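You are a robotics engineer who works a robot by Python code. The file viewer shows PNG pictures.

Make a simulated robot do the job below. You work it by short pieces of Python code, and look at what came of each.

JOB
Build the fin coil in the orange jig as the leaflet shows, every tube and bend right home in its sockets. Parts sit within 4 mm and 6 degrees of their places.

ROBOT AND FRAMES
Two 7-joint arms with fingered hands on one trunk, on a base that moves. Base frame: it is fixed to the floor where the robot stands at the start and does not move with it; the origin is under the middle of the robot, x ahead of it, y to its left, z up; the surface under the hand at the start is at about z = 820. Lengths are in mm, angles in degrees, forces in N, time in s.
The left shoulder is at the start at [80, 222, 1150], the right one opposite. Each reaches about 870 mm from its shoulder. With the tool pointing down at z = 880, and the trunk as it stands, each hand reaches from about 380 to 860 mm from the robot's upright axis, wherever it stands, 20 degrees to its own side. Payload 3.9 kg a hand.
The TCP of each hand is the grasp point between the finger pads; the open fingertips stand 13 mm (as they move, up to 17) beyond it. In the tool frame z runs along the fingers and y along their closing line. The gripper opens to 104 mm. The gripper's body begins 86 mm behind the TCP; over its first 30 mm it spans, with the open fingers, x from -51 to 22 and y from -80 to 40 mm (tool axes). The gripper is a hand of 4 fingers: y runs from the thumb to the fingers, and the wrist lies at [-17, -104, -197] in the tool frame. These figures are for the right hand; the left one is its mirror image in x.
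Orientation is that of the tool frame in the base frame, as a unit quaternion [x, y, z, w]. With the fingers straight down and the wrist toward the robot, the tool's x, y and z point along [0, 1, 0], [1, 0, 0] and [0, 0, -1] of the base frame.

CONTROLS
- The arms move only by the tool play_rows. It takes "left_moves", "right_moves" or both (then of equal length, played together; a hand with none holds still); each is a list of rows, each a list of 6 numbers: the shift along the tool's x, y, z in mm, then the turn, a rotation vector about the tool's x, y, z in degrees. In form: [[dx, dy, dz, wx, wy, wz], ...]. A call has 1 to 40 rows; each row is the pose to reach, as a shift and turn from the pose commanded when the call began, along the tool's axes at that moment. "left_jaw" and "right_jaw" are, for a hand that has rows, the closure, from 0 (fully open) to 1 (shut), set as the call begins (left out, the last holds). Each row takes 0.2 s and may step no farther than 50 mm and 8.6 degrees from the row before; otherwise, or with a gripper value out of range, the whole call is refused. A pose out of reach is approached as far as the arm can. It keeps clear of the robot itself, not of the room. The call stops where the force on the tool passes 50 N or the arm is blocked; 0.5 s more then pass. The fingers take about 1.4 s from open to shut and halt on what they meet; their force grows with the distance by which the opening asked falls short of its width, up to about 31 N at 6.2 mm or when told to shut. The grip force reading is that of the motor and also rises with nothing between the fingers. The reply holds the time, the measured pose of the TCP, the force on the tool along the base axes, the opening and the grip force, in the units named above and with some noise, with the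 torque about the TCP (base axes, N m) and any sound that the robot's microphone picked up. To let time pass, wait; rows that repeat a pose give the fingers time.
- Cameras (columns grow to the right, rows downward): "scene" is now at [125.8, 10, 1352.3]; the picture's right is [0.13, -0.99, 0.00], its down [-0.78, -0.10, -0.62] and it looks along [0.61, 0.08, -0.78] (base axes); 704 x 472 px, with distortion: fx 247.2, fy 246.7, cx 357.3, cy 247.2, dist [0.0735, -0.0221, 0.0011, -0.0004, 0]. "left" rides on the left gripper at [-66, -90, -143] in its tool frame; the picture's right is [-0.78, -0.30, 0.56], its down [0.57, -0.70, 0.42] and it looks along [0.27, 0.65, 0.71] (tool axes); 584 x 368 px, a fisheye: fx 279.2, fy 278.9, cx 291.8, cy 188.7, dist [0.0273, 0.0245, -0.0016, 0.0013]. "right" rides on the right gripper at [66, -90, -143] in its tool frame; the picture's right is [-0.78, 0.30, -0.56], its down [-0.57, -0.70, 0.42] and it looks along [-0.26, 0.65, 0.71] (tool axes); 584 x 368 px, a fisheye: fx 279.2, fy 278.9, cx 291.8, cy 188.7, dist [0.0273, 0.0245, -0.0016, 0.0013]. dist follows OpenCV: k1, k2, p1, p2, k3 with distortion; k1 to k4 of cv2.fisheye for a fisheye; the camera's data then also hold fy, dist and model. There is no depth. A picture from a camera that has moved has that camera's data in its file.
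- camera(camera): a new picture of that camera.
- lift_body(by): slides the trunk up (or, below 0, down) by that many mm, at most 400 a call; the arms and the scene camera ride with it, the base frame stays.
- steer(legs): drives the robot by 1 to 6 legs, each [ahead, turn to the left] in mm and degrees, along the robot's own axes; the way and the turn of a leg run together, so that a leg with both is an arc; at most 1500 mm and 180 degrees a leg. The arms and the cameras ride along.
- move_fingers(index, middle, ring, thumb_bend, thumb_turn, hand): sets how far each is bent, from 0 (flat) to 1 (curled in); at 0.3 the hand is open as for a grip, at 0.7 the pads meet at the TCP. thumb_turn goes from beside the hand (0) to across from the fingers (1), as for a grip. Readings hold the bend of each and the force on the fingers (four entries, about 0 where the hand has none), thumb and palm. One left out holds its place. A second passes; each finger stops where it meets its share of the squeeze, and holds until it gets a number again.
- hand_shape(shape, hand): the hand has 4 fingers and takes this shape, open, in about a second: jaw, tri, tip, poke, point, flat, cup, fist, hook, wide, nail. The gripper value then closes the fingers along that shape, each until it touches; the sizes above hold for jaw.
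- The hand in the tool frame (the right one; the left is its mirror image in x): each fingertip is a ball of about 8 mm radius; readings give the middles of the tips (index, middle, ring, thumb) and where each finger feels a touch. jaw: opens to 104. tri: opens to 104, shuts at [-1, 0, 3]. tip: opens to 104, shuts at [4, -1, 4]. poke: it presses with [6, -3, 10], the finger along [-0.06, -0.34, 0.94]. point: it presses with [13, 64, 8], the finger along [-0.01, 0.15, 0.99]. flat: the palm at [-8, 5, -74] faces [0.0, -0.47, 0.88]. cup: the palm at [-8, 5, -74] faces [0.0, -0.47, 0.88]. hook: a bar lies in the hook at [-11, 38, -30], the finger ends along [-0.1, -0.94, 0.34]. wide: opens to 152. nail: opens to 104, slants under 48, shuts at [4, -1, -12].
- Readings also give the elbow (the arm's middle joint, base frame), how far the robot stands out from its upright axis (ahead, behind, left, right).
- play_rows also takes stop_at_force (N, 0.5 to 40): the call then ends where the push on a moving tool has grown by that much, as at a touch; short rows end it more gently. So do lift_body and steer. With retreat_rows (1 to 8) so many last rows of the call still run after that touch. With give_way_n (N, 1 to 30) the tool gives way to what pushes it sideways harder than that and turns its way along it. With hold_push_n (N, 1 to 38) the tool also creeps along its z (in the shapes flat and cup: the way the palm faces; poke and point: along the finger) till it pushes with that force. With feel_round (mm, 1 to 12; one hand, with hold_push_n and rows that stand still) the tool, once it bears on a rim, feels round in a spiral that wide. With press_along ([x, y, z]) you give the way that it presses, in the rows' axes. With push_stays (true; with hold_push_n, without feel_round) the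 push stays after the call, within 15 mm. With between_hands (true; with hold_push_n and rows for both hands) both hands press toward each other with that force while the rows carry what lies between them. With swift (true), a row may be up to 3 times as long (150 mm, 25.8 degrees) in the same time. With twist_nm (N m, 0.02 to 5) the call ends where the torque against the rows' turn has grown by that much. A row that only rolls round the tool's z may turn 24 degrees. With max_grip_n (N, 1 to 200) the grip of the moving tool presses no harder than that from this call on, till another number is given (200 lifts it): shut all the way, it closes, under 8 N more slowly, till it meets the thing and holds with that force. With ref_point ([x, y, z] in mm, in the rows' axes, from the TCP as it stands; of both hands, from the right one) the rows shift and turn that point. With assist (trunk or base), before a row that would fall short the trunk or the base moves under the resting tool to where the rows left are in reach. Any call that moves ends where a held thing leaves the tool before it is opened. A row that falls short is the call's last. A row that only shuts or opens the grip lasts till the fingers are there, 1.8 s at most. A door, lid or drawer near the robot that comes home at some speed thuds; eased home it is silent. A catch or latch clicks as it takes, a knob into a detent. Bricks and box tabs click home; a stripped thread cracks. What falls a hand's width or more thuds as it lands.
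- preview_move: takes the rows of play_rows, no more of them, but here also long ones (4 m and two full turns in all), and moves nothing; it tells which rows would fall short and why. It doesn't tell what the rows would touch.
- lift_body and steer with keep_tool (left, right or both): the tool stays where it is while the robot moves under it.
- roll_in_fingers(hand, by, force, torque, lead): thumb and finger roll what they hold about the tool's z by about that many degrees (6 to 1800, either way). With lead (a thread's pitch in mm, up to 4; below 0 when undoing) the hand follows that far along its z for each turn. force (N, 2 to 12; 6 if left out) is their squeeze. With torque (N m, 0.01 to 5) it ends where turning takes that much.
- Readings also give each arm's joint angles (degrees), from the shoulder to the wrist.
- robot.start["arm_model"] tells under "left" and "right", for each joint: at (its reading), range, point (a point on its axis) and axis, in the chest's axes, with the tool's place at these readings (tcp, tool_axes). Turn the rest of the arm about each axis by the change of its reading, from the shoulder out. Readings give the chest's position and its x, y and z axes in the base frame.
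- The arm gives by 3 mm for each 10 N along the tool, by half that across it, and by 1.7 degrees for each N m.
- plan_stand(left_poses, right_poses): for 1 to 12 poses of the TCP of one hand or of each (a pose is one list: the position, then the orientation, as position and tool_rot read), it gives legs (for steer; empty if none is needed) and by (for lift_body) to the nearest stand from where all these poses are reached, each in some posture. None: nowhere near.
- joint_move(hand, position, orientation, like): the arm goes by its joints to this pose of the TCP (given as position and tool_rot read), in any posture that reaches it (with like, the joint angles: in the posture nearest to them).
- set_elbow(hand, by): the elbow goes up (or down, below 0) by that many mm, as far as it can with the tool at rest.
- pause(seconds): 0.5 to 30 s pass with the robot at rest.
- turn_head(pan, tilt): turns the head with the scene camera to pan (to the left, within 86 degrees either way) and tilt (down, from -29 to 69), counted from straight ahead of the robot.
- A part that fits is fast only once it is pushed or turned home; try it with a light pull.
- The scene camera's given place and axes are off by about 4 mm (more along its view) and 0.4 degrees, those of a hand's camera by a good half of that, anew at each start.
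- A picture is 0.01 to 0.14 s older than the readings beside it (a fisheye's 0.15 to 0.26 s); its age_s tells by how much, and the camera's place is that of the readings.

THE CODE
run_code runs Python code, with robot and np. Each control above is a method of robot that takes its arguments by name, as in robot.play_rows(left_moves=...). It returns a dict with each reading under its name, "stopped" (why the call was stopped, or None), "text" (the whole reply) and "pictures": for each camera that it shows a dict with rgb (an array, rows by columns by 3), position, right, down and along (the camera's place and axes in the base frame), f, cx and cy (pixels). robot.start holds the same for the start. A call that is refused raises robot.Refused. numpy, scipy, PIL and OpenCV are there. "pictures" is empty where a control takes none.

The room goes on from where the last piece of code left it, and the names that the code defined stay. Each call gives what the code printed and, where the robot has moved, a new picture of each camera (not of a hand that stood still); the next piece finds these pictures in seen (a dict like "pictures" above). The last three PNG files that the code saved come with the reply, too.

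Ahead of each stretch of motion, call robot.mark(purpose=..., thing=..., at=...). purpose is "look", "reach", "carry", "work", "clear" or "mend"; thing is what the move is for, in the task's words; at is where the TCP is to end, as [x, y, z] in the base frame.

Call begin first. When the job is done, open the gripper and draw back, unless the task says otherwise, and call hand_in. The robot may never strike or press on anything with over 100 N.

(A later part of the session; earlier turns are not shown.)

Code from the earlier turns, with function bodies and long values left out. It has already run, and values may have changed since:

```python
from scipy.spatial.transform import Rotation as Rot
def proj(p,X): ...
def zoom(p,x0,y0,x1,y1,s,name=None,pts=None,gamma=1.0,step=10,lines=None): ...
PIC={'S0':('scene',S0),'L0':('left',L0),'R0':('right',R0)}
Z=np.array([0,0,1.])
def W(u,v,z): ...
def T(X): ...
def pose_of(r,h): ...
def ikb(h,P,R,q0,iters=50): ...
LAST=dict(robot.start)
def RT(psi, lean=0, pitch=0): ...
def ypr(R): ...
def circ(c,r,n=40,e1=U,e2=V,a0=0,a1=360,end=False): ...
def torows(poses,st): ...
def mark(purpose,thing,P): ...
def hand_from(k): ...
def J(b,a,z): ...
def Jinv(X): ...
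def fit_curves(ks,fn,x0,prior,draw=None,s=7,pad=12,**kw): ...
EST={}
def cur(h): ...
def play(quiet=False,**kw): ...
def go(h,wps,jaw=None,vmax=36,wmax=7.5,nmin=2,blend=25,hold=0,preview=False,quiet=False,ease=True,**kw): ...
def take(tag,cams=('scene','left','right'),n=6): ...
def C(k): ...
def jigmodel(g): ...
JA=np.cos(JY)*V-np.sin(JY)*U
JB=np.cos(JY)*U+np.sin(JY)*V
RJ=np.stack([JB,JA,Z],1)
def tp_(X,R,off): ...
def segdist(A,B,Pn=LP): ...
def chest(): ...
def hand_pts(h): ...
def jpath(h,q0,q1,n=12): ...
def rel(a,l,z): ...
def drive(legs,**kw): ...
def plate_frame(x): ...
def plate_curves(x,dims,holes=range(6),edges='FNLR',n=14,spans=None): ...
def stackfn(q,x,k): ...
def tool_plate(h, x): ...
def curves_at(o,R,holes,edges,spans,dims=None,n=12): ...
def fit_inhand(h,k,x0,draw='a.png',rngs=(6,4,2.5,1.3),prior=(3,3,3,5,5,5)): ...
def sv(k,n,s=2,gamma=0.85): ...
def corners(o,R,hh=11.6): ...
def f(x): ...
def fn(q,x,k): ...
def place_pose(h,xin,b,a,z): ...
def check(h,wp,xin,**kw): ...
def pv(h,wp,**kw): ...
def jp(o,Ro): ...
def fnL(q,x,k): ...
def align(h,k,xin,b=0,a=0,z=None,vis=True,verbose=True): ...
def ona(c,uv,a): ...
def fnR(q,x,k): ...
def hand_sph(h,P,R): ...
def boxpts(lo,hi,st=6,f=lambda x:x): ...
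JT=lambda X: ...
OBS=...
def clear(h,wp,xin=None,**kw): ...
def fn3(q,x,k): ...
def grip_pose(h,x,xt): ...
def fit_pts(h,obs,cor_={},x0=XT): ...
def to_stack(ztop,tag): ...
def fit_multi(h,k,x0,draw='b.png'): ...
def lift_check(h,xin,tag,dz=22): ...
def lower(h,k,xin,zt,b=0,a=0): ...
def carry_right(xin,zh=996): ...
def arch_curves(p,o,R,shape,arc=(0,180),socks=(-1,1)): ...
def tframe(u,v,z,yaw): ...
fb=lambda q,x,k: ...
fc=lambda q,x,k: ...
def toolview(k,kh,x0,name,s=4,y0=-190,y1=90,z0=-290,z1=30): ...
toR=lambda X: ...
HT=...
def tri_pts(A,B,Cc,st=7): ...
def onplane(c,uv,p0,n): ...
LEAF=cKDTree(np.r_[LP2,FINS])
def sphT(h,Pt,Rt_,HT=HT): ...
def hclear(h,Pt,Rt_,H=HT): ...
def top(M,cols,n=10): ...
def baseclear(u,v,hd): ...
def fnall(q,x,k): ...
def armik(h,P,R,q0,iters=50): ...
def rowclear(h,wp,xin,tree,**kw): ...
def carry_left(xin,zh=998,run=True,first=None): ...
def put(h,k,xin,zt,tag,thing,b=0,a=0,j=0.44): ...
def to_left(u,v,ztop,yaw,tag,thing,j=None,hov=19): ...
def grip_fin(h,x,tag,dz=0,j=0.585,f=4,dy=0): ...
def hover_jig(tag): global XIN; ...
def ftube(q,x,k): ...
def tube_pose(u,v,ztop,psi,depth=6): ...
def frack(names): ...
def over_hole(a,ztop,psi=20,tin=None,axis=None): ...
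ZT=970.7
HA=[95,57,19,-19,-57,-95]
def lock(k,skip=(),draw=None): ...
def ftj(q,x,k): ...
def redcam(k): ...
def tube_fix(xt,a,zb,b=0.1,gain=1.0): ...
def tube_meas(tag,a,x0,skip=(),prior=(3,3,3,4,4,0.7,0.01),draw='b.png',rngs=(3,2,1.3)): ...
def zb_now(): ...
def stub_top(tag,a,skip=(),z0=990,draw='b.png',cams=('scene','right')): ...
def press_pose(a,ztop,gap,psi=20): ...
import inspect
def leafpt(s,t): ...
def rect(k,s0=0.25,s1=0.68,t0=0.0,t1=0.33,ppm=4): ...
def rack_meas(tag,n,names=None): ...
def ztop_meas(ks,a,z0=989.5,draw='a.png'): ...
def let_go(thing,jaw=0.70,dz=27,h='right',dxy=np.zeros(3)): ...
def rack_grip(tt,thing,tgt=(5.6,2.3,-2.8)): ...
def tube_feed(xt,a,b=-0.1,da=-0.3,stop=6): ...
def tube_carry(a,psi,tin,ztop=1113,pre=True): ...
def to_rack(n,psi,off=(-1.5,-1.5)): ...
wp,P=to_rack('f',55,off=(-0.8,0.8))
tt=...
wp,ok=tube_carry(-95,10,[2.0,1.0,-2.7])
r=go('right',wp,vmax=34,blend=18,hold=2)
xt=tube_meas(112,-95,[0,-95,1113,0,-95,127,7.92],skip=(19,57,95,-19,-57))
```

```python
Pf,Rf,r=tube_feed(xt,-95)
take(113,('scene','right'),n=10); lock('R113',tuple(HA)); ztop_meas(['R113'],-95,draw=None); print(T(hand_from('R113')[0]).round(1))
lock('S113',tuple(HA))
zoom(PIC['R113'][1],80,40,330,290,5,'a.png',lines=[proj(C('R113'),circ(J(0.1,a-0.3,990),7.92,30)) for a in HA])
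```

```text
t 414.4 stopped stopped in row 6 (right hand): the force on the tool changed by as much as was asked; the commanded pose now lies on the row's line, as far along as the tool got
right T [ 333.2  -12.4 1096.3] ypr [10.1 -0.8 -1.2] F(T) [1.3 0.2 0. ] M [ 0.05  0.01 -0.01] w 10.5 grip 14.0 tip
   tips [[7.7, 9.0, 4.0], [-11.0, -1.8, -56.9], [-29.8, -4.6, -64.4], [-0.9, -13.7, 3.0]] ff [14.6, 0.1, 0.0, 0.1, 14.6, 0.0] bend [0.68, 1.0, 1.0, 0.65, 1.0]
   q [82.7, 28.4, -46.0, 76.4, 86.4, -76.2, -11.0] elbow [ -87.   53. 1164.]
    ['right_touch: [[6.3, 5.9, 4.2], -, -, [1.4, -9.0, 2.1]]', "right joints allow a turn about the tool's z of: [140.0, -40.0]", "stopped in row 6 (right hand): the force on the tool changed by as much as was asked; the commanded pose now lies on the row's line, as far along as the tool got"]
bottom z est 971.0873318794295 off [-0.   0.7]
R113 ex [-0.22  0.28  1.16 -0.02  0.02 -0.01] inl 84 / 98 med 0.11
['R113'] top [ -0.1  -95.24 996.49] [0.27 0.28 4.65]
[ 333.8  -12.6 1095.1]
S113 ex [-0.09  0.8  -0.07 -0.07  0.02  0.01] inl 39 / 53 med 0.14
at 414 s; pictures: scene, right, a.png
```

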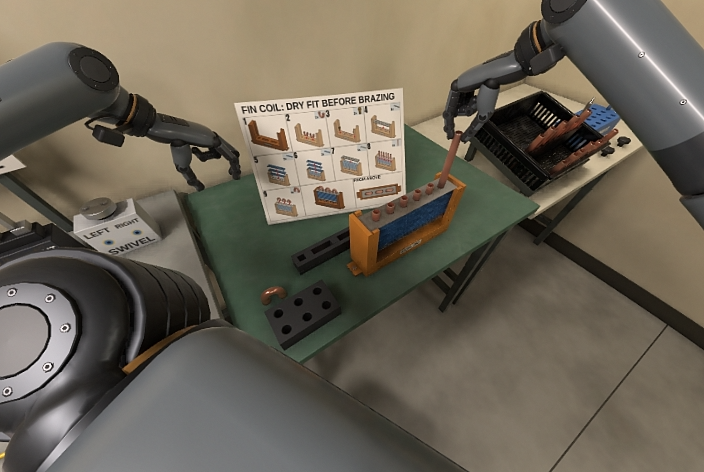

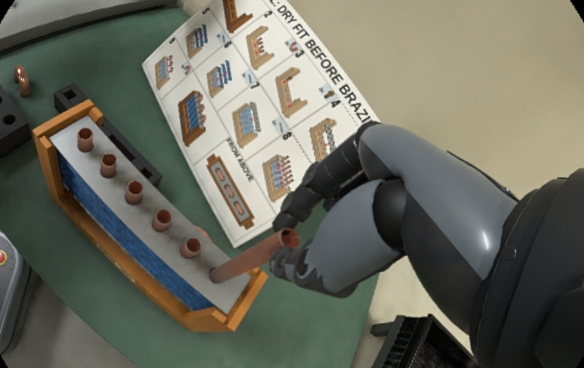

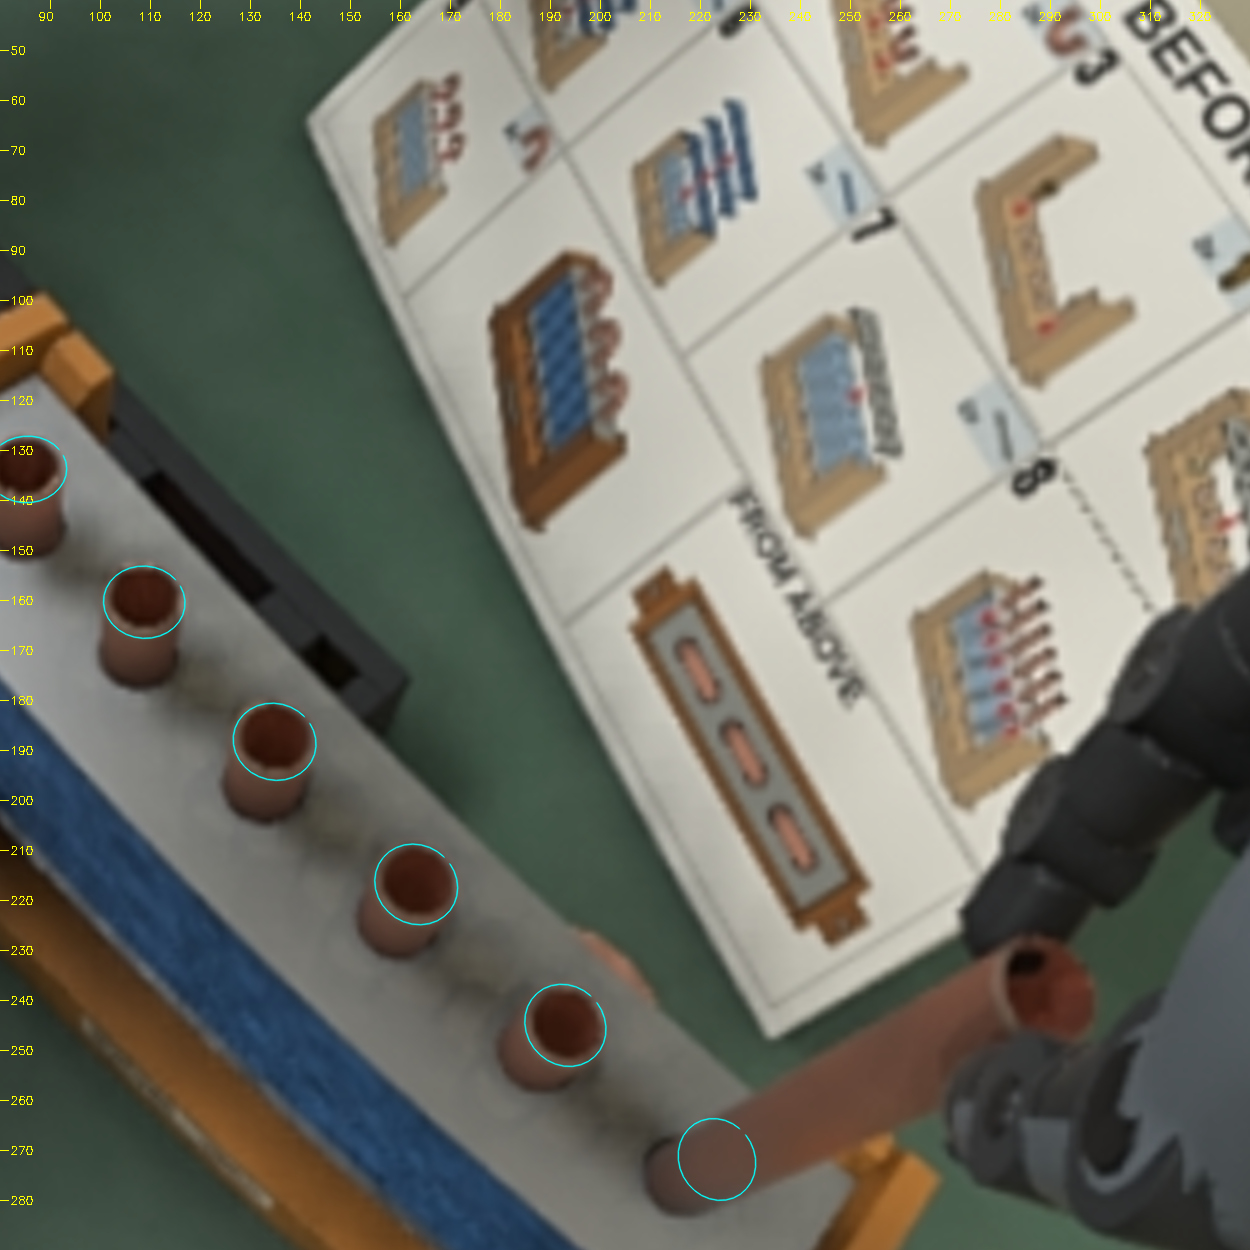

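```python
xt=tube_meas(114,-95,[0,-95,1098.5,0,-95,127.8,7.92],skip=tuple(HA),prior=(3,3,2,2,2,0.3,0.01))
k='R114'
zoom(PIC[k][1],200,255,240,295,25,'a.png',gamma=0.7,lines=[proj(C(k),circ(J(0.1,-95.4,ZT),8.3,40))])
# where is the hole itself (earlier, empty)?
def fh(q,x,k): return [circ(J(x[0],x[1],ZT),x[2],17,JB,JA,0,360,True)]
for kk in ('R109','R107','R106'):
    print(kk,fit_curves([kk],fh,[0.1,-95.4,8.2],[2,2,1],rngs=(2.5,1.5)))
print(fit_curves(['R106'],fh,[0.1,-57.4,8.2],[2,2,1],rngs=(2.5,1.5)))
```

```text
R114 ex [-0.24  0.27  1.16 -0.02  0.02 -0.01] inl 85 / 97 med 0.11
S114 ex [-0.07  0.8  -0.04 -0.07  0.02  0.01] inl 40 / 53 med 0.14
tube [   0.68  -95.67 1097.95    0.18  -95.94  127.85    7.92] [0.4  0.25 0.38 0.33 0.29 0.29 0.01]
 top in tool [ 2.8  1.1 -2.9] bottom [  4.4  -2.1 124.9] Pv-cur [ 0.6 -0.3 -1.2]
R109 (array([ -0.73, -94.74,   8.14]), array([0.25, 0.26, 0.18]))
R107 (array([ -0.67, -94.56,   8.34]), array([0.21, 0.21, 0.15]))
R106 (array([ -0.23, -94.99,   8.21]), array([0.26, 0.28, 0.19]))
(array([ -0.06, -57.  ,   8.2 ]), array([0.25, 0.26, 0.18]))
at 414 s; pictures: b.png, a.png
```

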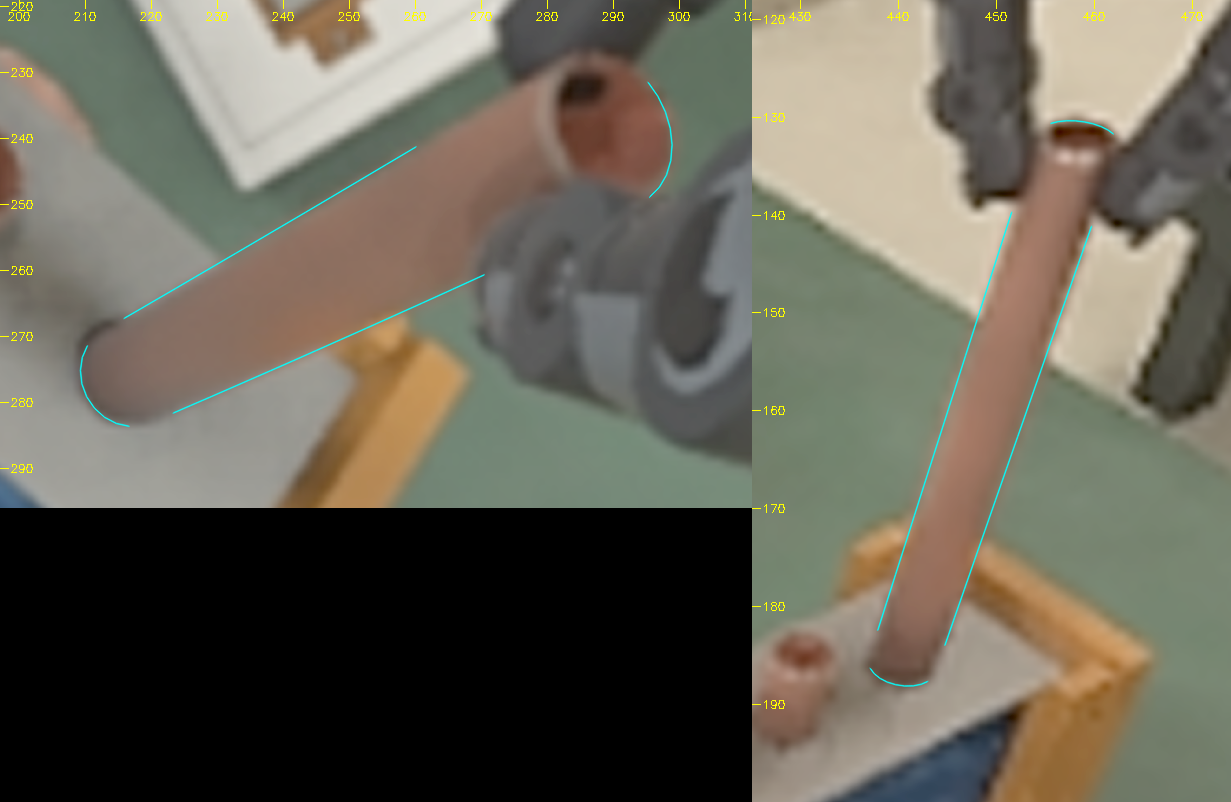

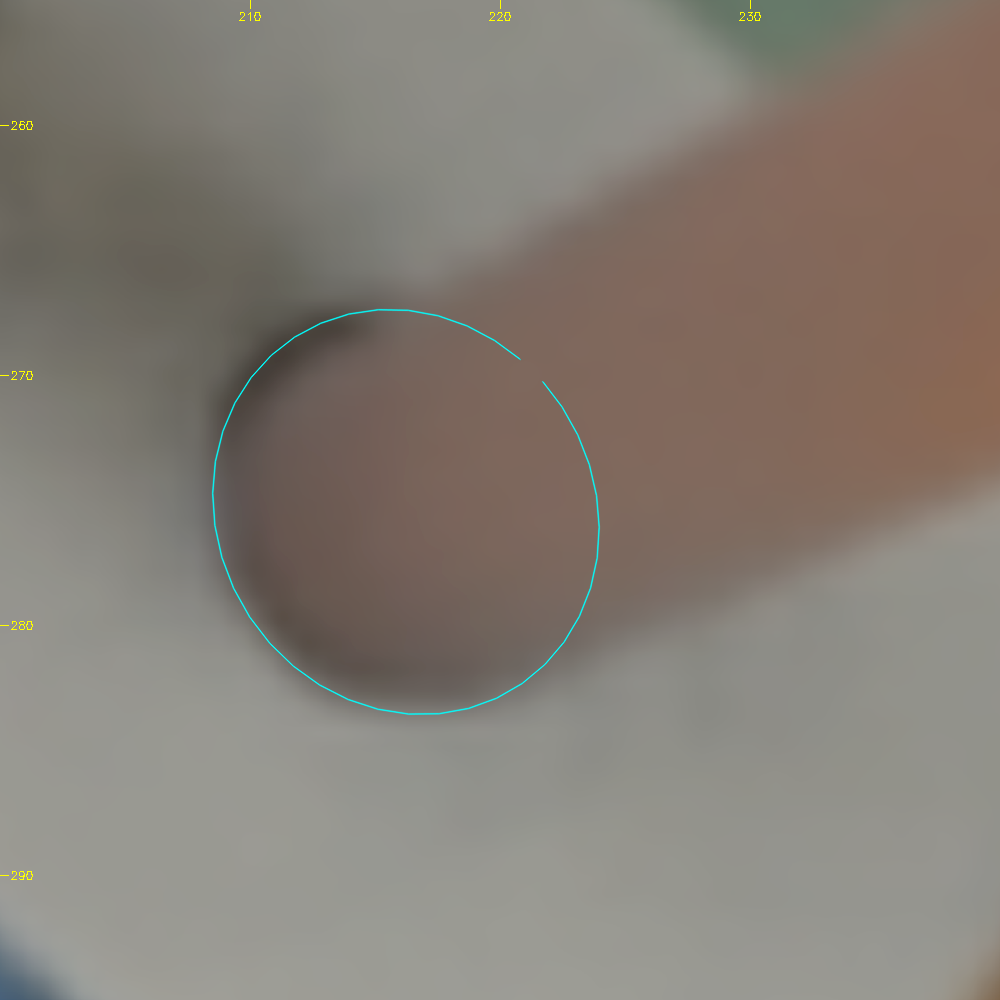

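```python
EST.pop('right',None); P0,R0=cur('right'); dxy=-0.8*JB+1.3*JA; mark('carry','sixth tube',P0+dxy-109*Z)
zs=[971.8,971.3,969.5,967]+list(np.linspace(967,874,20)[1:])+[871,868,865,862.5,860.5,859,857.5,856.5]
poses=[(P0+dxy*(0.6 if i==0 else 1)+(z-970.7)*Z,R0) for i,z in enumerate(zs)]
r=play(right_moves=torows(poses,(P0,R0)),stop_at_force=6); print('bottom',970.7+(pose_of(r,'right')[0]-P0)[2])
take(115,('scene','right'),n=10); lock('R115',tuple(HA)); ztop_meas(['R115'],-95,draw=None); print(T(hand_from('R115')[0]).round(1))
lock('S115',tuple(HA))
zoom(PIC['R115'][1],80,20,330,270,5,'a.png',lines=[proj(C('R115'),circ(J(0.1,a-0.3,990),7.92,30)) for a in HA])
```

```text
t 421.4 stopped stopped in row 31 (right hand): the force on the tool changed by as much as was asked; the commanded pose now lies on the row's line, as far along as the tool got
right T [332.1 -11.9 987.7] ypr [10.  -0.8 -1.4] F(T) [0.4 0.  0.6] M [-0.01 -0.03  0.  ] w 10.5 grip 14.4 tip
   tips [[7.7, 9.0, 4.0], [-11.0, -1.8, -56.9], [-29.8, -4.6, -64.4], [-0.9, -13.7, 3.0]] ff [15.0, 0.1, 0.1, 0.0, 14.8, 0.0] bend [0.68, 1.0, 1.0, 0.65, 1.0]
   q [71.8, 27.8, -50.4, 81.1, 79.7, -68.1, -12.1] elbow [-101.   53. 1105.]
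    ['right_touch: [[6.2, 5.6, 3.6], -, -, [0.9, -9.1, 2.8]]', "right joints allow a turn about the tool's z of: [150.0, -40.0]", "stopped in row 31 (right hand): the force on the tool changed by as much as was asked; the commanded pose now lies on the row's line, as far along as the tool got"]
bottom 862.1000000000001
R115 ex [-0.88 -0.87  1.02  0.02 -0.03 -0.06] inl 85 / 93 med 0.18
['R115'] top [  0.1  -95.17 988.57] [0.29 0.27 0.54]
[333.4 -10.9 986.4]
S115 ex [-0.11  0.84 -0.17 -0.07  0.02  0.01] inl 39 / 50 med 0.15
at 421 s; pictures: scene, right, a.png
```

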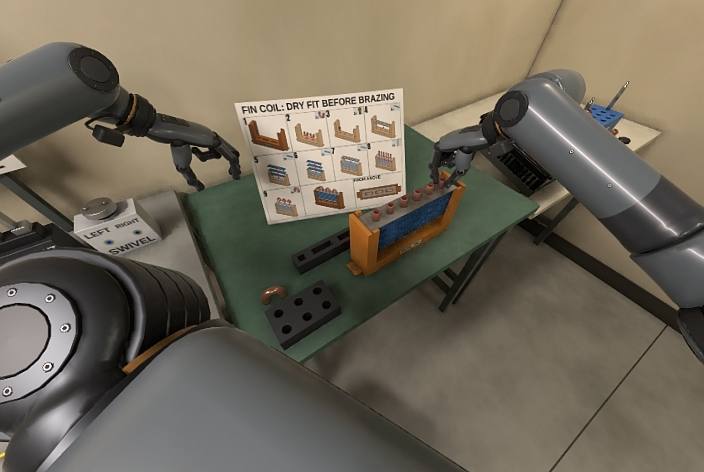

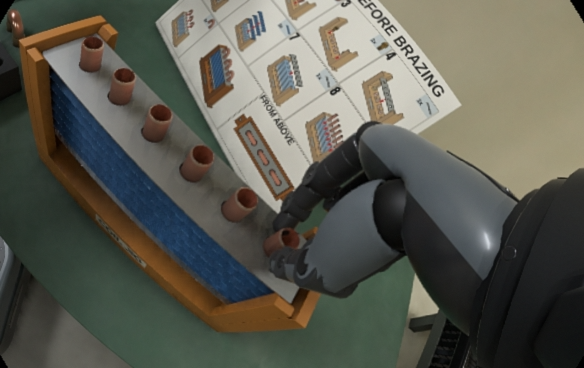

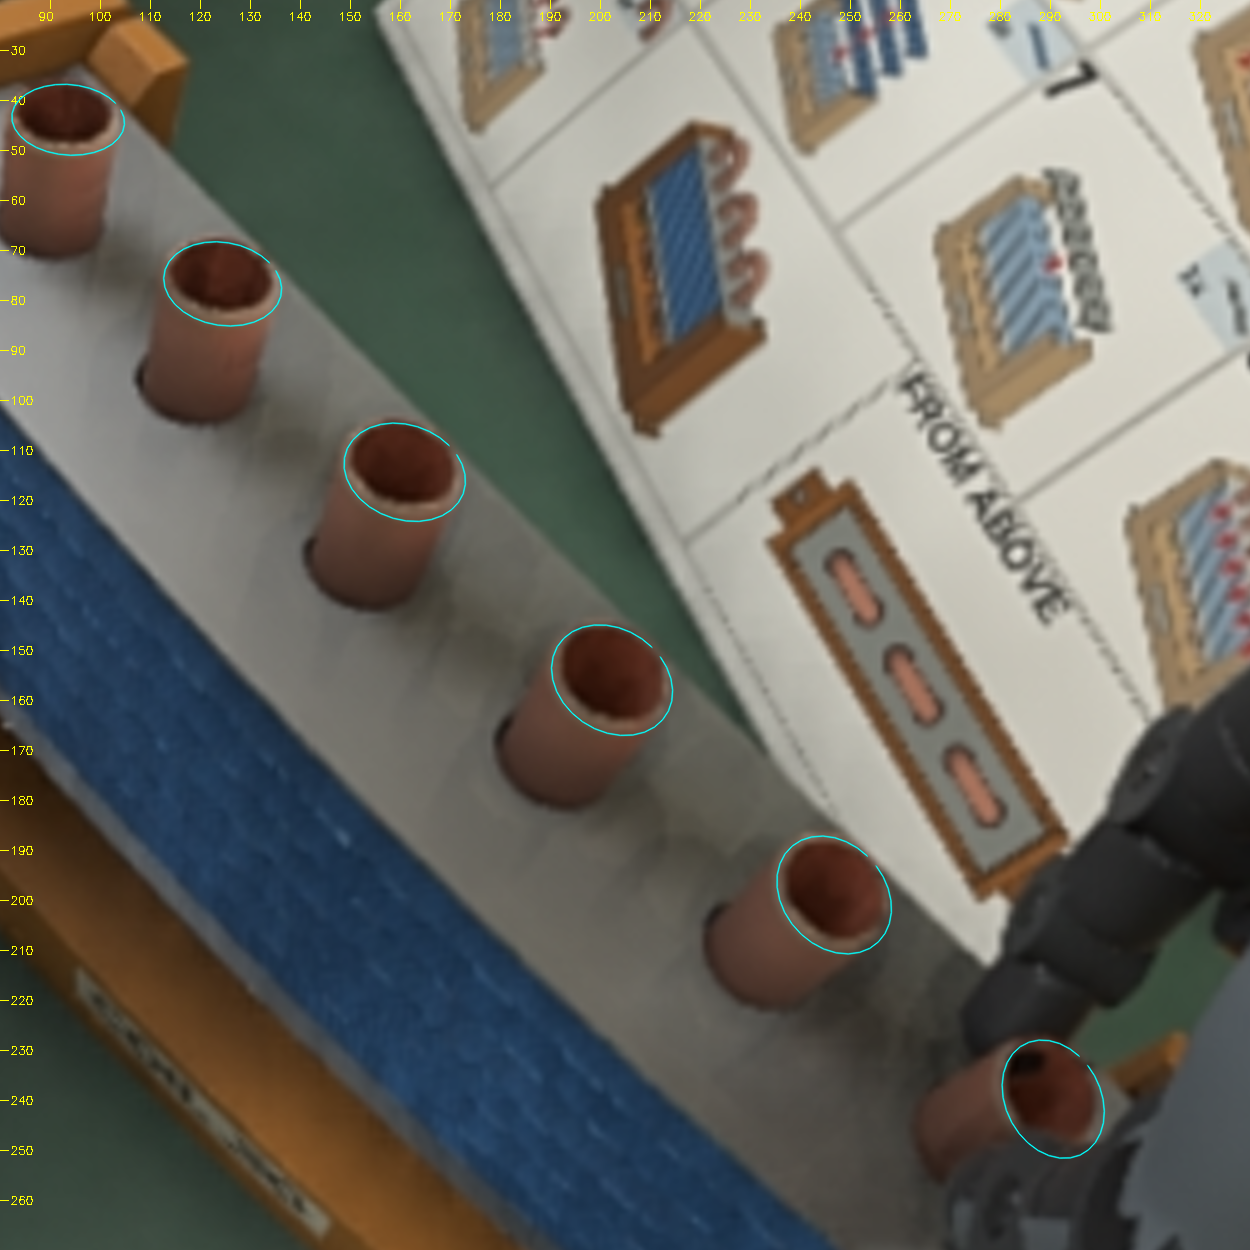

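```python
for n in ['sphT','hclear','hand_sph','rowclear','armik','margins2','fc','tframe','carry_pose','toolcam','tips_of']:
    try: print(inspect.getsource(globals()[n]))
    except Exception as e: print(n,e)
print(type(HT), np.array(HT).shape if not isinstance(HT,dict) else HT.keys()); print(HT)
print({k:v.n for k,v in OBS.items()})
for h in ('left','right'): print([j['range'] for j in robot.start['arm_model'][h]['joints']] if 'joints' in robot.start['arm_model'][h] else robot.start['arm_model'][h].keys())
```

```text
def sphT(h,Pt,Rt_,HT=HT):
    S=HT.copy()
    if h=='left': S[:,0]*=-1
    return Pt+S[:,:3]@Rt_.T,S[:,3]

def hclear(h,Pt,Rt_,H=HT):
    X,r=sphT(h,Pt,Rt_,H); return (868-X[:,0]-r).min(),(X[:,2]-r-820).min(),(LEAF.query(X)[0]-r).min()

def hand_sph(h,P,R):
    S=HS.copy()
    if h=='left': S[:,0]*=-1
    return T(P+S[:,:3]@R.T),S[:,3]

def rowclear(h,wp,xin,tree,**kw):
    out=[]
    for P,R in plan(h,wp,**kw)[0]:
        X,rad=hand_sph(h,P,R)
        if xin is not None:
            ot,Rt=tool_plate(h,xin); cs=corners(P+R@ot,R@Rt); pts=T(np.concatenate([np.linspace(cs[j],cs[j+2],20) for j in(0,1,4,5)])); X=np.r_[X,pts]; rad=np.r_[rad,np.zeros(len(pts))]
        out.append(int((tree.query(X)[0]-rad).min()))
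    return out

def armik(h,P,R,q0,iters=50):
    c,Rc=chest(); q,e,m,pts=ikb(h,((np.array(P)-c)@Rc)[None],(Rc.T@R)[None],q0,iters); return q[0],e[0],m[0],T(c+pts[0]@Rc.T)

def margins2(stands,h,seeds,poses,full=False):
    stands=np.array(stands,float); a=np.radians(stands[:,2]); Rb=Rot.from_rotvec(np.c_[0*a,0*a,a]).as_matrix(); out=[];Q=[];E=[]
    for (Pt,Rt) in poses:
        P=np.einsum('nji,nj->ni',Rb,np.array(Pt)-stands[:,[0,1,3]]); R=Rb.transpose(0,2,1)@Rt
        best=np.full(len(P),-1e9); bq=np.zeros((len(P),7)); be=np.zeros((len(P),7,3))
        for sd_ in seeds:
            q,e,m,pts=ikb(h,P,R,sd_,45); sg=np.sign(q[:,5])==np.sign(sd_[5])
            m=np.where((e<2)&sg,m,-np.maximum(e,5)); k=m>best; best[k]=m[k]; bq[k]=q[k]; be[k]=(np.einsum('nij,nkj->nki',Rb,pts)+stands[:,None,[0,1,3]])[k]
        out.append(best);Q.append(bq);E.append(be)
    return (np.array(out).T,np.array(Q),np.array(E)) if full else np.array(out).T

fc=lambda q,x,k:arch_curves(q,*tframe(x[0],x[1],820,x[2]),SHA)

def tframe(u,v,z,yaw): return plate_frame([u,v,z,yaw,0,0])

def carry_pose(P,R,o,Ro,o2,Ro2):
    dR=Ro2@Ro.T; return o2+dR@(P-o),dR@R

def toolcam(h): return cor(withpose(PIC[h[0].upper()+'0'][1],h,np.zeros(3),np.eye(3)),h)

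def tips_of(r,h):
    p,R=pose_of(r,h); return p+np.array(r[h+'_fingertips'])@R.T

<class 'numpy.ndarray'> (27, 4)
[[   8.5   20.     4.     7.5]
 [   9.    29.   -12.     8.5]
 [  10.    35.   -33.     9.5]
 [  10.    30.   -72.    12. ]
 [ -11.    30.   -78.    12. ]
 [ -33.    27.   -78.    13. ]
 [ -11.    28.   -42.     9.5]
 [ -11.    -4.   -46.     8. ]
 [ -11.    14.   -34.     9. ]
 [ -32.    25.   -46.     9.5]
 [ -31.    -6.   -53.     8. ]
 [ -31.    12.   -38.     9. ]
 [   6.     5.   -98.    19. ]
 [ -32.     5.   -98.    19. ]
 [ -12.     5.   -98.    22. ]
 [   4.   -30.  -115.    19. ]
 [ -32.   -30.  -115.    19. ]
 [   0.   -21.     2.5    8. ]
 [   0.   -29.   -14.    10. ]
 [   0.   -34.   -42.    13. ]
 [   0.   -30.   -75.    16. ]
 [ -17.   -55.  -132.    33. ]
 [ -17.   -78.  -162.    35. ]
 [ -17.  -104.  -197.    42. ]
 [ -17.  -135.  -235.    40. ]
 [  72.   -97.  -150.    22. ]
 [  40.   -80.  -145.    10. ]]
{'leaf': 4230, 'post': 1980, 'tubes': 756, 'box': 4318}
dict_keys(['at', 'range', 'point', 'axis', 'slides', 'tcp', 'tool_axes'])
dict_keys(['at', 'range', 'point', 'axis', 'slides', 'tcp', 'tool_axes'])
at 421 s; pictures: none, as the robot has not moved
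```

```python
print(robot.start['arm_model']['right']['range'],robot.start['arm_model']['left']['range'])
HTRI=np.r_[HT[[0,1,2,3,4,5]],HT[:3]*[0,1,1,1]+[-11,0,0,0],HT[9:]]
def boxd(X,c,hs): 
    d=np.abs(X-c)-hs; return np.linalg.norm(np.maximum(d,0),axis=1)+np.minimum(d.max(1),0)
def world_clear(h,P,R,H=HTRI,bends=()):
    S=H.copy()
    if h=='left': S[:,0]*=-1
    Xb=P+S[:,:3]@R.T; r=S[:,3]; X=T(Xb); Xj=np.array([Jinv(x) for x in Xb])
    o=dict(jig=(np.minimum(boxd(Xj,np.array([0,0,898.4]),np.array([36,140,78.4])),boxd(Xj,np.array([0,0,980]),np.array([8,103,10])))-r).min(),
      leaf=(LEAF.query(X)[0]-r).min(),table=(X[:,2]-r-820).min(),wall=(868-X[:,0]-r).min(),
      rack=(np.minimum(boxd(X,np.array([416,245,835]),np.array([24,118,17])),boxd(X,np.array([292,394,840]),np.array([45,70,20])))-r).min(),box=(OBS['box'].query(X)[0]-r).min())
    return o
q0=LAST['right_joint angles']
oB,RB=tframe(411.3,21.5,820,-3.8); PC3=np.array([0,0,3.0])
for psi in (-20,-4,10):
  for pitch in (15,22,28,34,40):
    for lean in (0,):
        R=RT(psi,lean,pitch); P=oB+32*Z-R@PC3
        q,e,m,pts=armik('right',P,R,q0); c=world_clear('right',P,R)
        R2=RT(psi+3.8,lean,pitch); P2=J(0,-76,980+32)-R2@PC3; q2,e2,m2,_=armik('right',P2,R2,q0)
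        print(psi,pitch,'wrist',T(P+R@[-17,-104,-197]).round(),{k:round(v) for k,v in c.items() if v<80},'ik',round(e,1),round(m),q.round(),'| place',round(e2,1),round(m2),q2.round())
```

```text
[[-66.0, 170.0], [-23.0, 147.0], [-147.0, 147.0], [2.0, 144.0], [-164.0, 164.0], [-115.0, 115.0], [-172.0, 172.0]] [[-66.0, 170.0], [-23.0, 147.0], [-147.0, 147.0], [2.0, 144.0], [-164.0, 164.0], [-115.0, 115.0], [-172.0, 172.0]]
-20 15 wrist [ 360.   22. 1072.] {'jig': -6, 'leaf': 28, 'table': 18} ik 0.0 22 [ 83.  -1. -72.  42.  73. -62.  17.] | place 0.0 37 [ 87.  25. -64.  76.  80. -78.  22.]
-20 22 wrist [ 385.   13. 1076.] {'jig': 8, 'leaf': 23, 'table': 16} ik 15.2 9 [ 91. -14. -80.  15.  91. -65.   4.] | place 0.0 33 [ 93.  21. -69.  66.  87. -82.  18.]
-20 28 wrist [ 407.    5. 1077.] {'jig': 15, 'leaf': 19, 'table': 14} ik 37.8 8 [ 91. -15. -79.  13.  91. -68.   4.] | place 0.0 30 [ 99.  15. -73.  54.  95. -85.  13.]
-20 34 wrist [ 430.   -3. 1076.] {'jig': 17, 'leaf': 14, 'table': 12} ik 60.3 6 [ 92. -17. -80.  11.  92. -72.   4.] | place 0.0 25 [103.   3. -78.  33. 101. -90.   4.]
-20 40 wrist [ 451.  -11. 1072.] {'jig': 19, 'leaf': 6, 'table': 11} ik 82.6 5 [ 92. -18. -80.  10.  92. -74.   3.] | place 18.8 13 [104.  -7. -69.  15.  91. -96.  -3.]
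-4 15 wrist [ 362.    8. 1072.] {'jig': -3, 'leaf': 27, 'table': 18} ik 0.0 18 [ 86.  -5. -73.  32.  85. -61.  -7.] | place 0.0 37 [ 88.  24. -62.  73.  85. -78.   3.]
-4 22 wrist [ 389.    6. 1076.] {'jig': 11, 'leaf': 22, 'table': 16} ik 20.5 11 [ 90. -12. -76.  19.  91. -65. -11.] | place 0.0 33 [ 94.  19. -67.  62.  91. -82.   0.]
-4 28 wrist [ 412.    4. 1077.] {'jig': 14, 'leaf': 18, 'table': 14} ik 41.2 9 [ 91. -14. -77.  16.  91. -69. -11.] | place 0.0 30 [ 99.  13. -73.  51.  97. -85.  -4.]
-4 34 wrist [ 436.    3. 1076.] {'jig': 16, 'leaf': 11, 'table': 12} ik 61.8 8 [ 91. -15. -79.  16.  91. -72. -10.] | place 0.0 24 [104.   1. -77.  30. 101. -90. -12.]
-4 40 wrist [ 459.    1. 1072.] {'jig': 18, 'leaf': 3, 'table': 11} ik 82.5 7 [ 92. -16. -80.  16.  91. -76.  -9.] | place 18.7 10 [105. -10. -69.  12.  91. -96. -19.]
10 15 wrist [ 366.   -4. 1072.] {'jig': 0, 'leaf': 29, 'table': 18} ik 7.0 15 [ 87.  -8. -69.  24.  90. -63. -27.] | place 0.0 36 [ 89.  22. -61.  68.  91. -79. -13.]
10 22 wrist [ 393.    1. 1076.] {'jig': 11, 'leaf': 24, 'table': 16} ik 26.6 11 [ 89. -12. -72.  18.  91. -67. -27.] | place 0.0 32 [ 95.  17. -67.  59.  95. -83. -15.]
10 28 wrist [ 416.    5. 1077.] {'jig': 14, 'leaf': 18, 'table': 14} ik 44.2 9 [ 91. -14. -75.  17.  91. -70. -25.] | place 0.0 29 [100.  12. -73.  49.  99. -86. -18.]
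10 34 wrist [ 439.    9. 1076.] {'jig': 17, 'leaf': 10, 'table': 12} ik 62.0 8 [ 91. -15. -78.  17.  91. -73. -24.] | place 0.0 24 [104.   1. -78.  31. 103. -90. -25.]
10 40 wrist [ 462.   13. 1072.] {'jig': 18, 'leaf': 3, 'table': 11, 'rack': 80} ik 80.1 7 [ 92. -16. -81.  16.  91. -75. -22.] | place 15.2 10 [106. -11. -69.  12.  91. -96. -33.]
at 421 s; pictures: none, as the robot has not moved
```

```python
take(116,('scene','left'),n=10); lock('S116',tuple(HA))
xA,sd=fit_curves(['L92','S116'],fc,[375,435,0],[6,6,15],rngs=(8,5,3,1.5),draw='a.png',s=7,pad=20); print('A',xA.round(1),sd.round(2))
xB,sd=fit_curves(['L92'],fc,[411.3,21.5,-3.8],[3,3,3],rngs=(3,2,1.3),draw='b.png',s=12,pad=20); print('B',xB.round(1),sd.round(2))
```

```text
S116 ex [-0.11  0.88 -0.24 -0.07  0.03  0.01] inl 40 / 51 med 0.18
A [371.9 433.   -8.6] [0.23 0.24 0.85]
B [411.6  23.   -3.8] [0.41 0.75 1.24]
at 421 s; pictures: a.png, b.png
```

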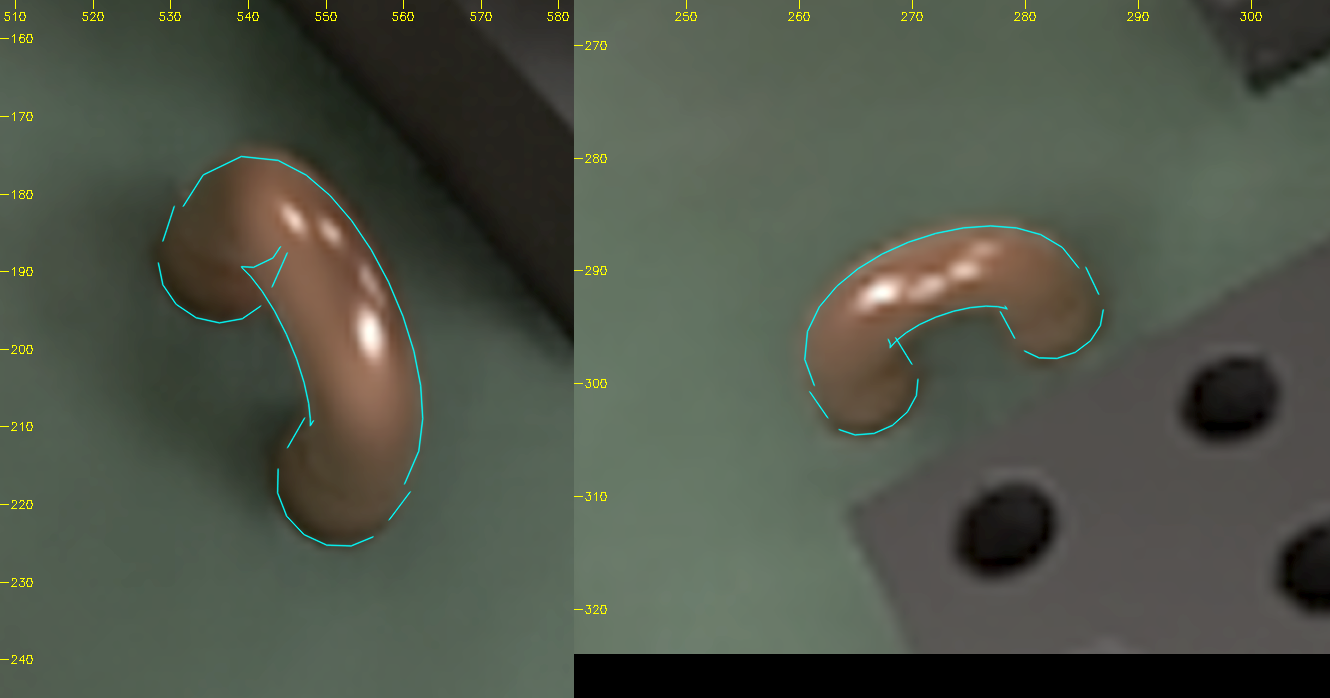

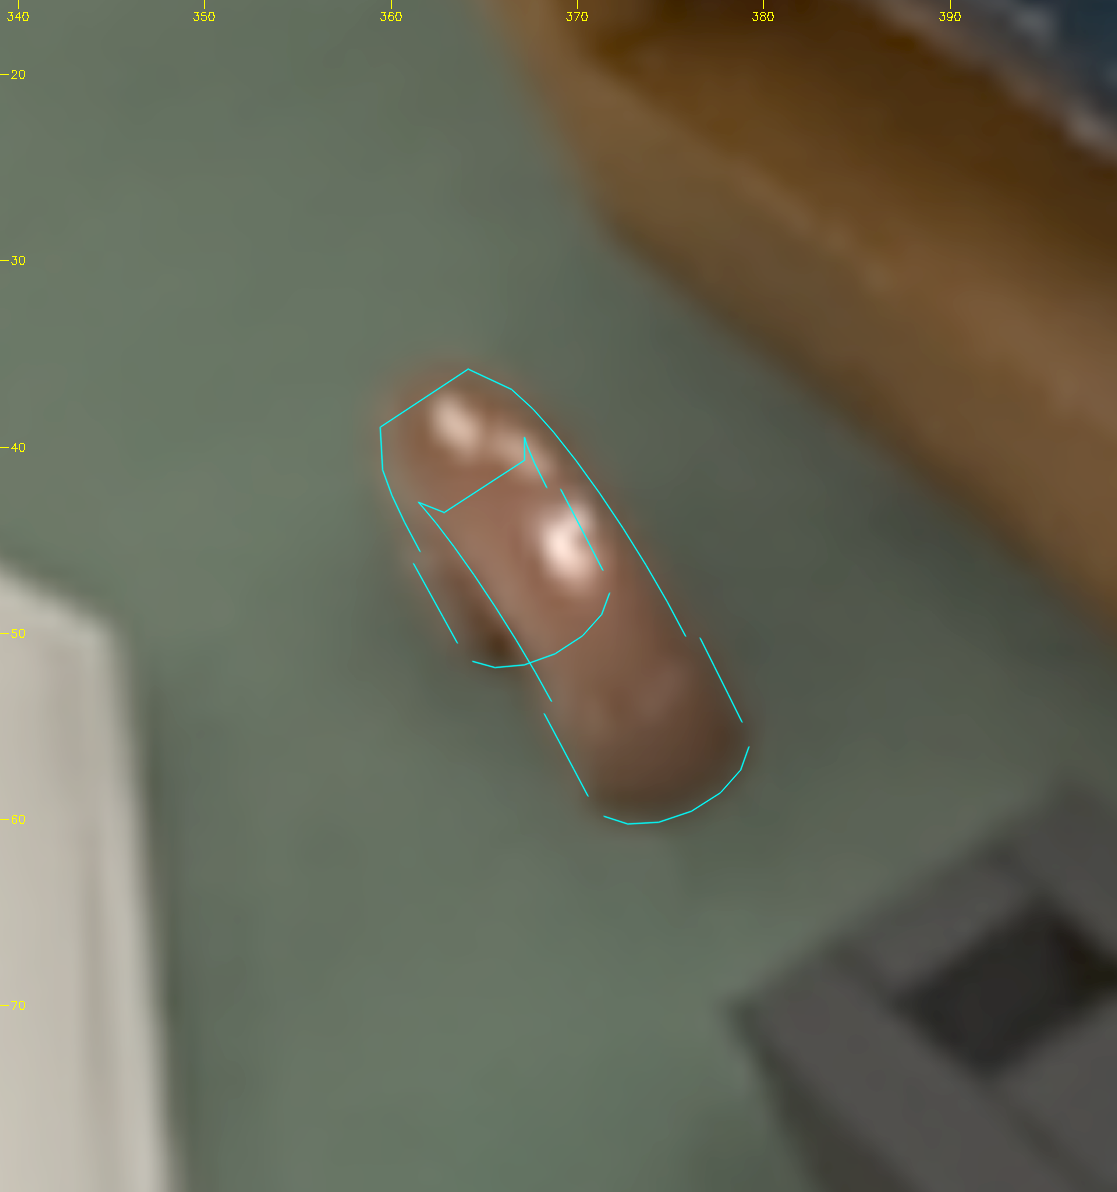

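```python
import itertools
PD={'right':np.array([0.30,0.95,0.06]),'left':np.array([-0.30,0.95,0.06])}
for h in PD: PD[h]/=np.linalg.norm(PD[h])
PCB={'right':np.array([3.3,-1.0,3.2]),'left':np.array([-3.3,-1.0,3.2])}
def grip_local(h,s,th,lam,phi,dl=0):
    # returns TCP pose in the bend frame (eb,ea,ez), origin between rims
    c=np.array([0,19*np.cos(np.radians(th)),14+19*np.sin(np.radians(th))]); t=np.array([0,np.sin(np.radians(th)),-np.cos(np.radians(th))]); rad=np.array([0,np.cos(np.radians(th)),np.sin(np.radians(th))])
    y=PD[h]; z=np.array([0,0,1.])-y*y[2]; z/=np.linalg.norm(z); A=np.stack([np.cross(y,z),y,z],1)
    yb=np.array([s,0,0.]); zb=np.array([0,0,-1.]); B=np.stack([np.cross(yb,zb),yb,zb],1)
    R=Rot.from_rotvec(np.radians(dl)*rad).as_matrix()@Rot.from_rotvec(np.radians(phi)*t).as_matrix()@Rot.from_rotvec(np.radians(lam)*np.array([-1.,0,0])).as_matrix()@B@A.T
    return c-R@PCB[h],R
def ik_many(h,Ps,Rs,seeds,stand=None):
    c,Rc=chest() if stand is None else stand; best=np.full(len(Ps),-1e9); bq=np.zeros((len(Ps),7)); be=np.zeros((len(Ps),7,3))
    for sd_ in seeds:
        q,e,m,pts=ikb(h,(np.array(Ps)-c)@Rc,Rc.T@np.array(Rs),sd_,50); m=np.where(e<2,m,-e); k=m>best; best[k]=m[k]; bq[k]=q[k]; be[k]=(c+pts@Rc.T)[k]
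    return best,bq,be
def gsearch(h,xb,a,S,TH_,LAM,PHI,DL=(0,),minc=8,flip=(0,),top=12,stand=None):
    o,Rb=tframe(xb[0],xb[1],820,xb[2]); G=[]
    for g in itertools.product(S,TH_,LAM,PHI,DL):
        p,R=grip_local(h,*g); c=world_clear(h,o+Rb@p,Rb@R,HT); cm=min(v for k,v in c.items() if k!='table')
        if cm>=minc and c['table']>2: G.append((g,p,R,cm,c))
    if not G: print('none'); return []
    seeds=[LAST[h+'_joint angles']]
    m1,q1,e1=ik_many(h,[o+Rb@g[1] for g in G],[Rb@g[2] for g in G],seeds,stand); out=[]
    for f in flip:
        Rj=RJ@Rot.from_euler('z',f,degrees=True).as_matrix()
        m2,q2,e2=ik_many(h,[J(0,a,990)+Rj@g[1] for g in G],[Rj@g[2] for g in G],seeds,stand)
        for i,g in enumerate(G):
            cp=world_clear(h,J(0,a,980)+Rj@g[1],Rj@g[2],HT); cpm=min(cp['leaf'],cp['jig']+5)
            out.append((min(m1[i],m2[i],g[3],cpm),g[0],f,round(g[3]),min(g[4],key=lambda k:g[4][k]+(100 if k=='table' else 0)),round(cpm),round(m1[i]),round(m2[i]),ypr(Rb@g[2]).round(),q1[i].round(),q2[i].round()))
    out.sort(key=lambda r:-r[0])
    for r_ in out[:top]: print(round(r_[0]),*r_[1:])
    return out
print(RJ.T@np.stack([JB,JA,Z],1))
print('B right'); oBr=gsearch('right',xB,-76,(1,-1),(90,),range(-50,51,10),range(-40,41,8),(-8,0,8))
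print('B left'); oBl=gsearch('left',xB,-76,(1,-1),(90,),range(-50,51,10),range(-40,41,8),(-8,0,8),flip=(0,180))
```

```text
[[1. 0. 0.]
 [0. 1. 0.]
 [0. 0. 1.]]
B right
12 (1, 90, 10, 24, -8) 0 12 jig 16 15 34 [-25. -15.  17.] [ 90.  -8. -88.  35.  75. -64.  27.] [ 96.  23. -75.  77.  75. -81.  31.]
11 (1, 90, 20, 24, -8) 0 11 jig 17 16 33 [-21. -24.  15.] [ 88.  -7. -89.  42.  62. -66.  31.] [ 97.  23. -78.  82.  68. -82.  32.]
10 (1, 90, 30, 24, -8) 0 10 jig 17 16 33 [-18. -33.  14.] [ 87.  -7. -91.  47.  52. -68.  33.] [ 98.  23. -81.  87.  60. -82.  33.]
9 (1, 90, 10, 24, 0) 0 9 jig 17 18 35 [-17. -15.  17.] [ 87.  -5. -83.  40.  69. -64.  21.] [ 94.  24. -72.  78.  74. -80.  23.]
5 (1, 90, 40, 32, -8) 0 15 jig 14 5 32 [ -7. -42.  24.] [  91.  -18. -105.   32.   64.  -67.   23.] [103.  19. -88.  84.  62. -83.  27.]
-3 (1, 90, 0, 24, 0) 0 9 jig 16 -3 34 [-20.  -6.  20.] [ 92. -13. -87.  21.  90. -62.  11.] [ 95.  22. -70.  71.  82. -81.  22.]
-3 (1, 90, 0, 24, 8) 0 9 jig 16 -3 35 [-12.  -6.  20.] [ 91. -12. -85.  21.  90. -62.   2.] [ 94.  22. -69.  71.  83. -80.  14.]
-3 (1, 90, 0, 24, -8) 0 9 jig 16 -3 33 [-28.  -6.  20.] [ 92. -13. -89.  21.  90. -63.  20.] [ 96.  22. -72.  71.  82. -82.  31.]
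-4 (1, 90, 20, 32, 0) 0 15 jig 14 -4 33 [-10. -25.  24.] [  94.  -19. -104.   21.   88.  -63.   10.] [101.  20. -80.  76.  75. -82.  19.]
-5 (1, 90, 30, 32, -8) 0 16 jig 14 -5 32 [-13. -33.  24.] [  95.  -22. -113.   21.   86.  -64.   18.] [104.  19. -86.  78.  70. -83.  26.]
-14 (1, 90, 10, 32, 8) 0 15 jig 14 -14 33 [ -6. -17.  25.] [ 93. -21. -94.  13.  90. -64.  -2.] [ 99.  19. -76.  70.  82. -82.  11.]
-15 (1, 90, 20, 32, -8) 0 17 jig 14 -15 32 [-18. -25.  24.] [  95.  -18. -106.   24.   89.  -65.   20.] [103.  18. -83.  72.  78. -83.  26.]
B left
14 (1, 90, -10, 32, 0) 0 15 jig 14 28 19 [ 7. 17. 25.] [  91.   36. -102.   63.  104.  -87.  108.] [ 115.   35. -110.   67.  125.  -96.  114.]
14 (1, 90, -10, 32, 0) 180 15 jig 14 28 45 [ 7. 17. 25.] [  91.   36. -102.   63.  104.  -87.  108.] [105.  58. -92.  99. 110. -61. -50.]
14 (1, 90, -10, 32, -8) 0 14 jig 14 29 20 [-1. 17. 25.] [  91.   37. -102.   65.  101.  -86.  102.] [ 115.   35. -110.   68.  122.  -95.  107.]
14 (1, 90, -10, 32, -8) 180 14 jig 14 29 46 [-1. 17. 25.] [  91.   37. -102.   65.  101.  -86.  102.] [104.  58. -91.  98. 112. -63. -60.]
14 (1, 90, -20, 32, 8) 180 15 jig 14 19 36 [10. 25. 24.] [  91.   23. -109.   41.  112.  -96.  100.] [106.  63. -96. 108. 100. -51. -42.]
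14 (1, 90, -20, 32, 0) 180 14 jig 14 21 37 [ 2. 25. 24.] [  91.   24. -108.   46.  108.  -94.   95.] [106.  64. -94. 107. 106. -51. -53.]
13 (1, 90, 0, 32, -8) 0 15 jig 13 36 25 [ 4.  8. 27.] [  89.   45. -100.   76.   98.  -79.  111.] [ 112.   45. -103.   81.  116.  -90.  119.]
13 (1, 90, 0, 32, -8) 180 15 jig 13 36 43 [ 4.  8. 27.] [  89.   45. -100.   76.   98.  -79.  111.] [104.  52. -89.  89. 114. -72. -56.]
13 (1, 90, 0, 32, 0) 0 15 jig 13 35 25 [12.  8. 27.] [  89.   45. -100.   76.  100.  -80.  119.] [ 113.   45. -103.   80.  118.  -90.  126.]
13 (1, 90, 0, 32, 0) 180 15 jig 13 35 44 [12.  8. 27.] [  89.   45. -100.   76.  100.  -80.  119.] [104.  51. -90.  89. 113. -71. -48.]
13 (1, 90, -10, 32, 8) 0 16 jig 13 27 18 [15. 17. 25.] [  91.   36. -103.   62.  107.  -88.  114.] [ 114.   35. -110.   66.  127.  -97.  121.]
13 (1, 90, -10, 32, 8) 180 16 jig 13 27 44 [15. 17. 25.] [  91.   36. -103.   62.  107.  -88.  114.] [106.  57. -93. 100. 107. -61. -41.]
at 421 s; pictures: none, as the robot has not moved
```

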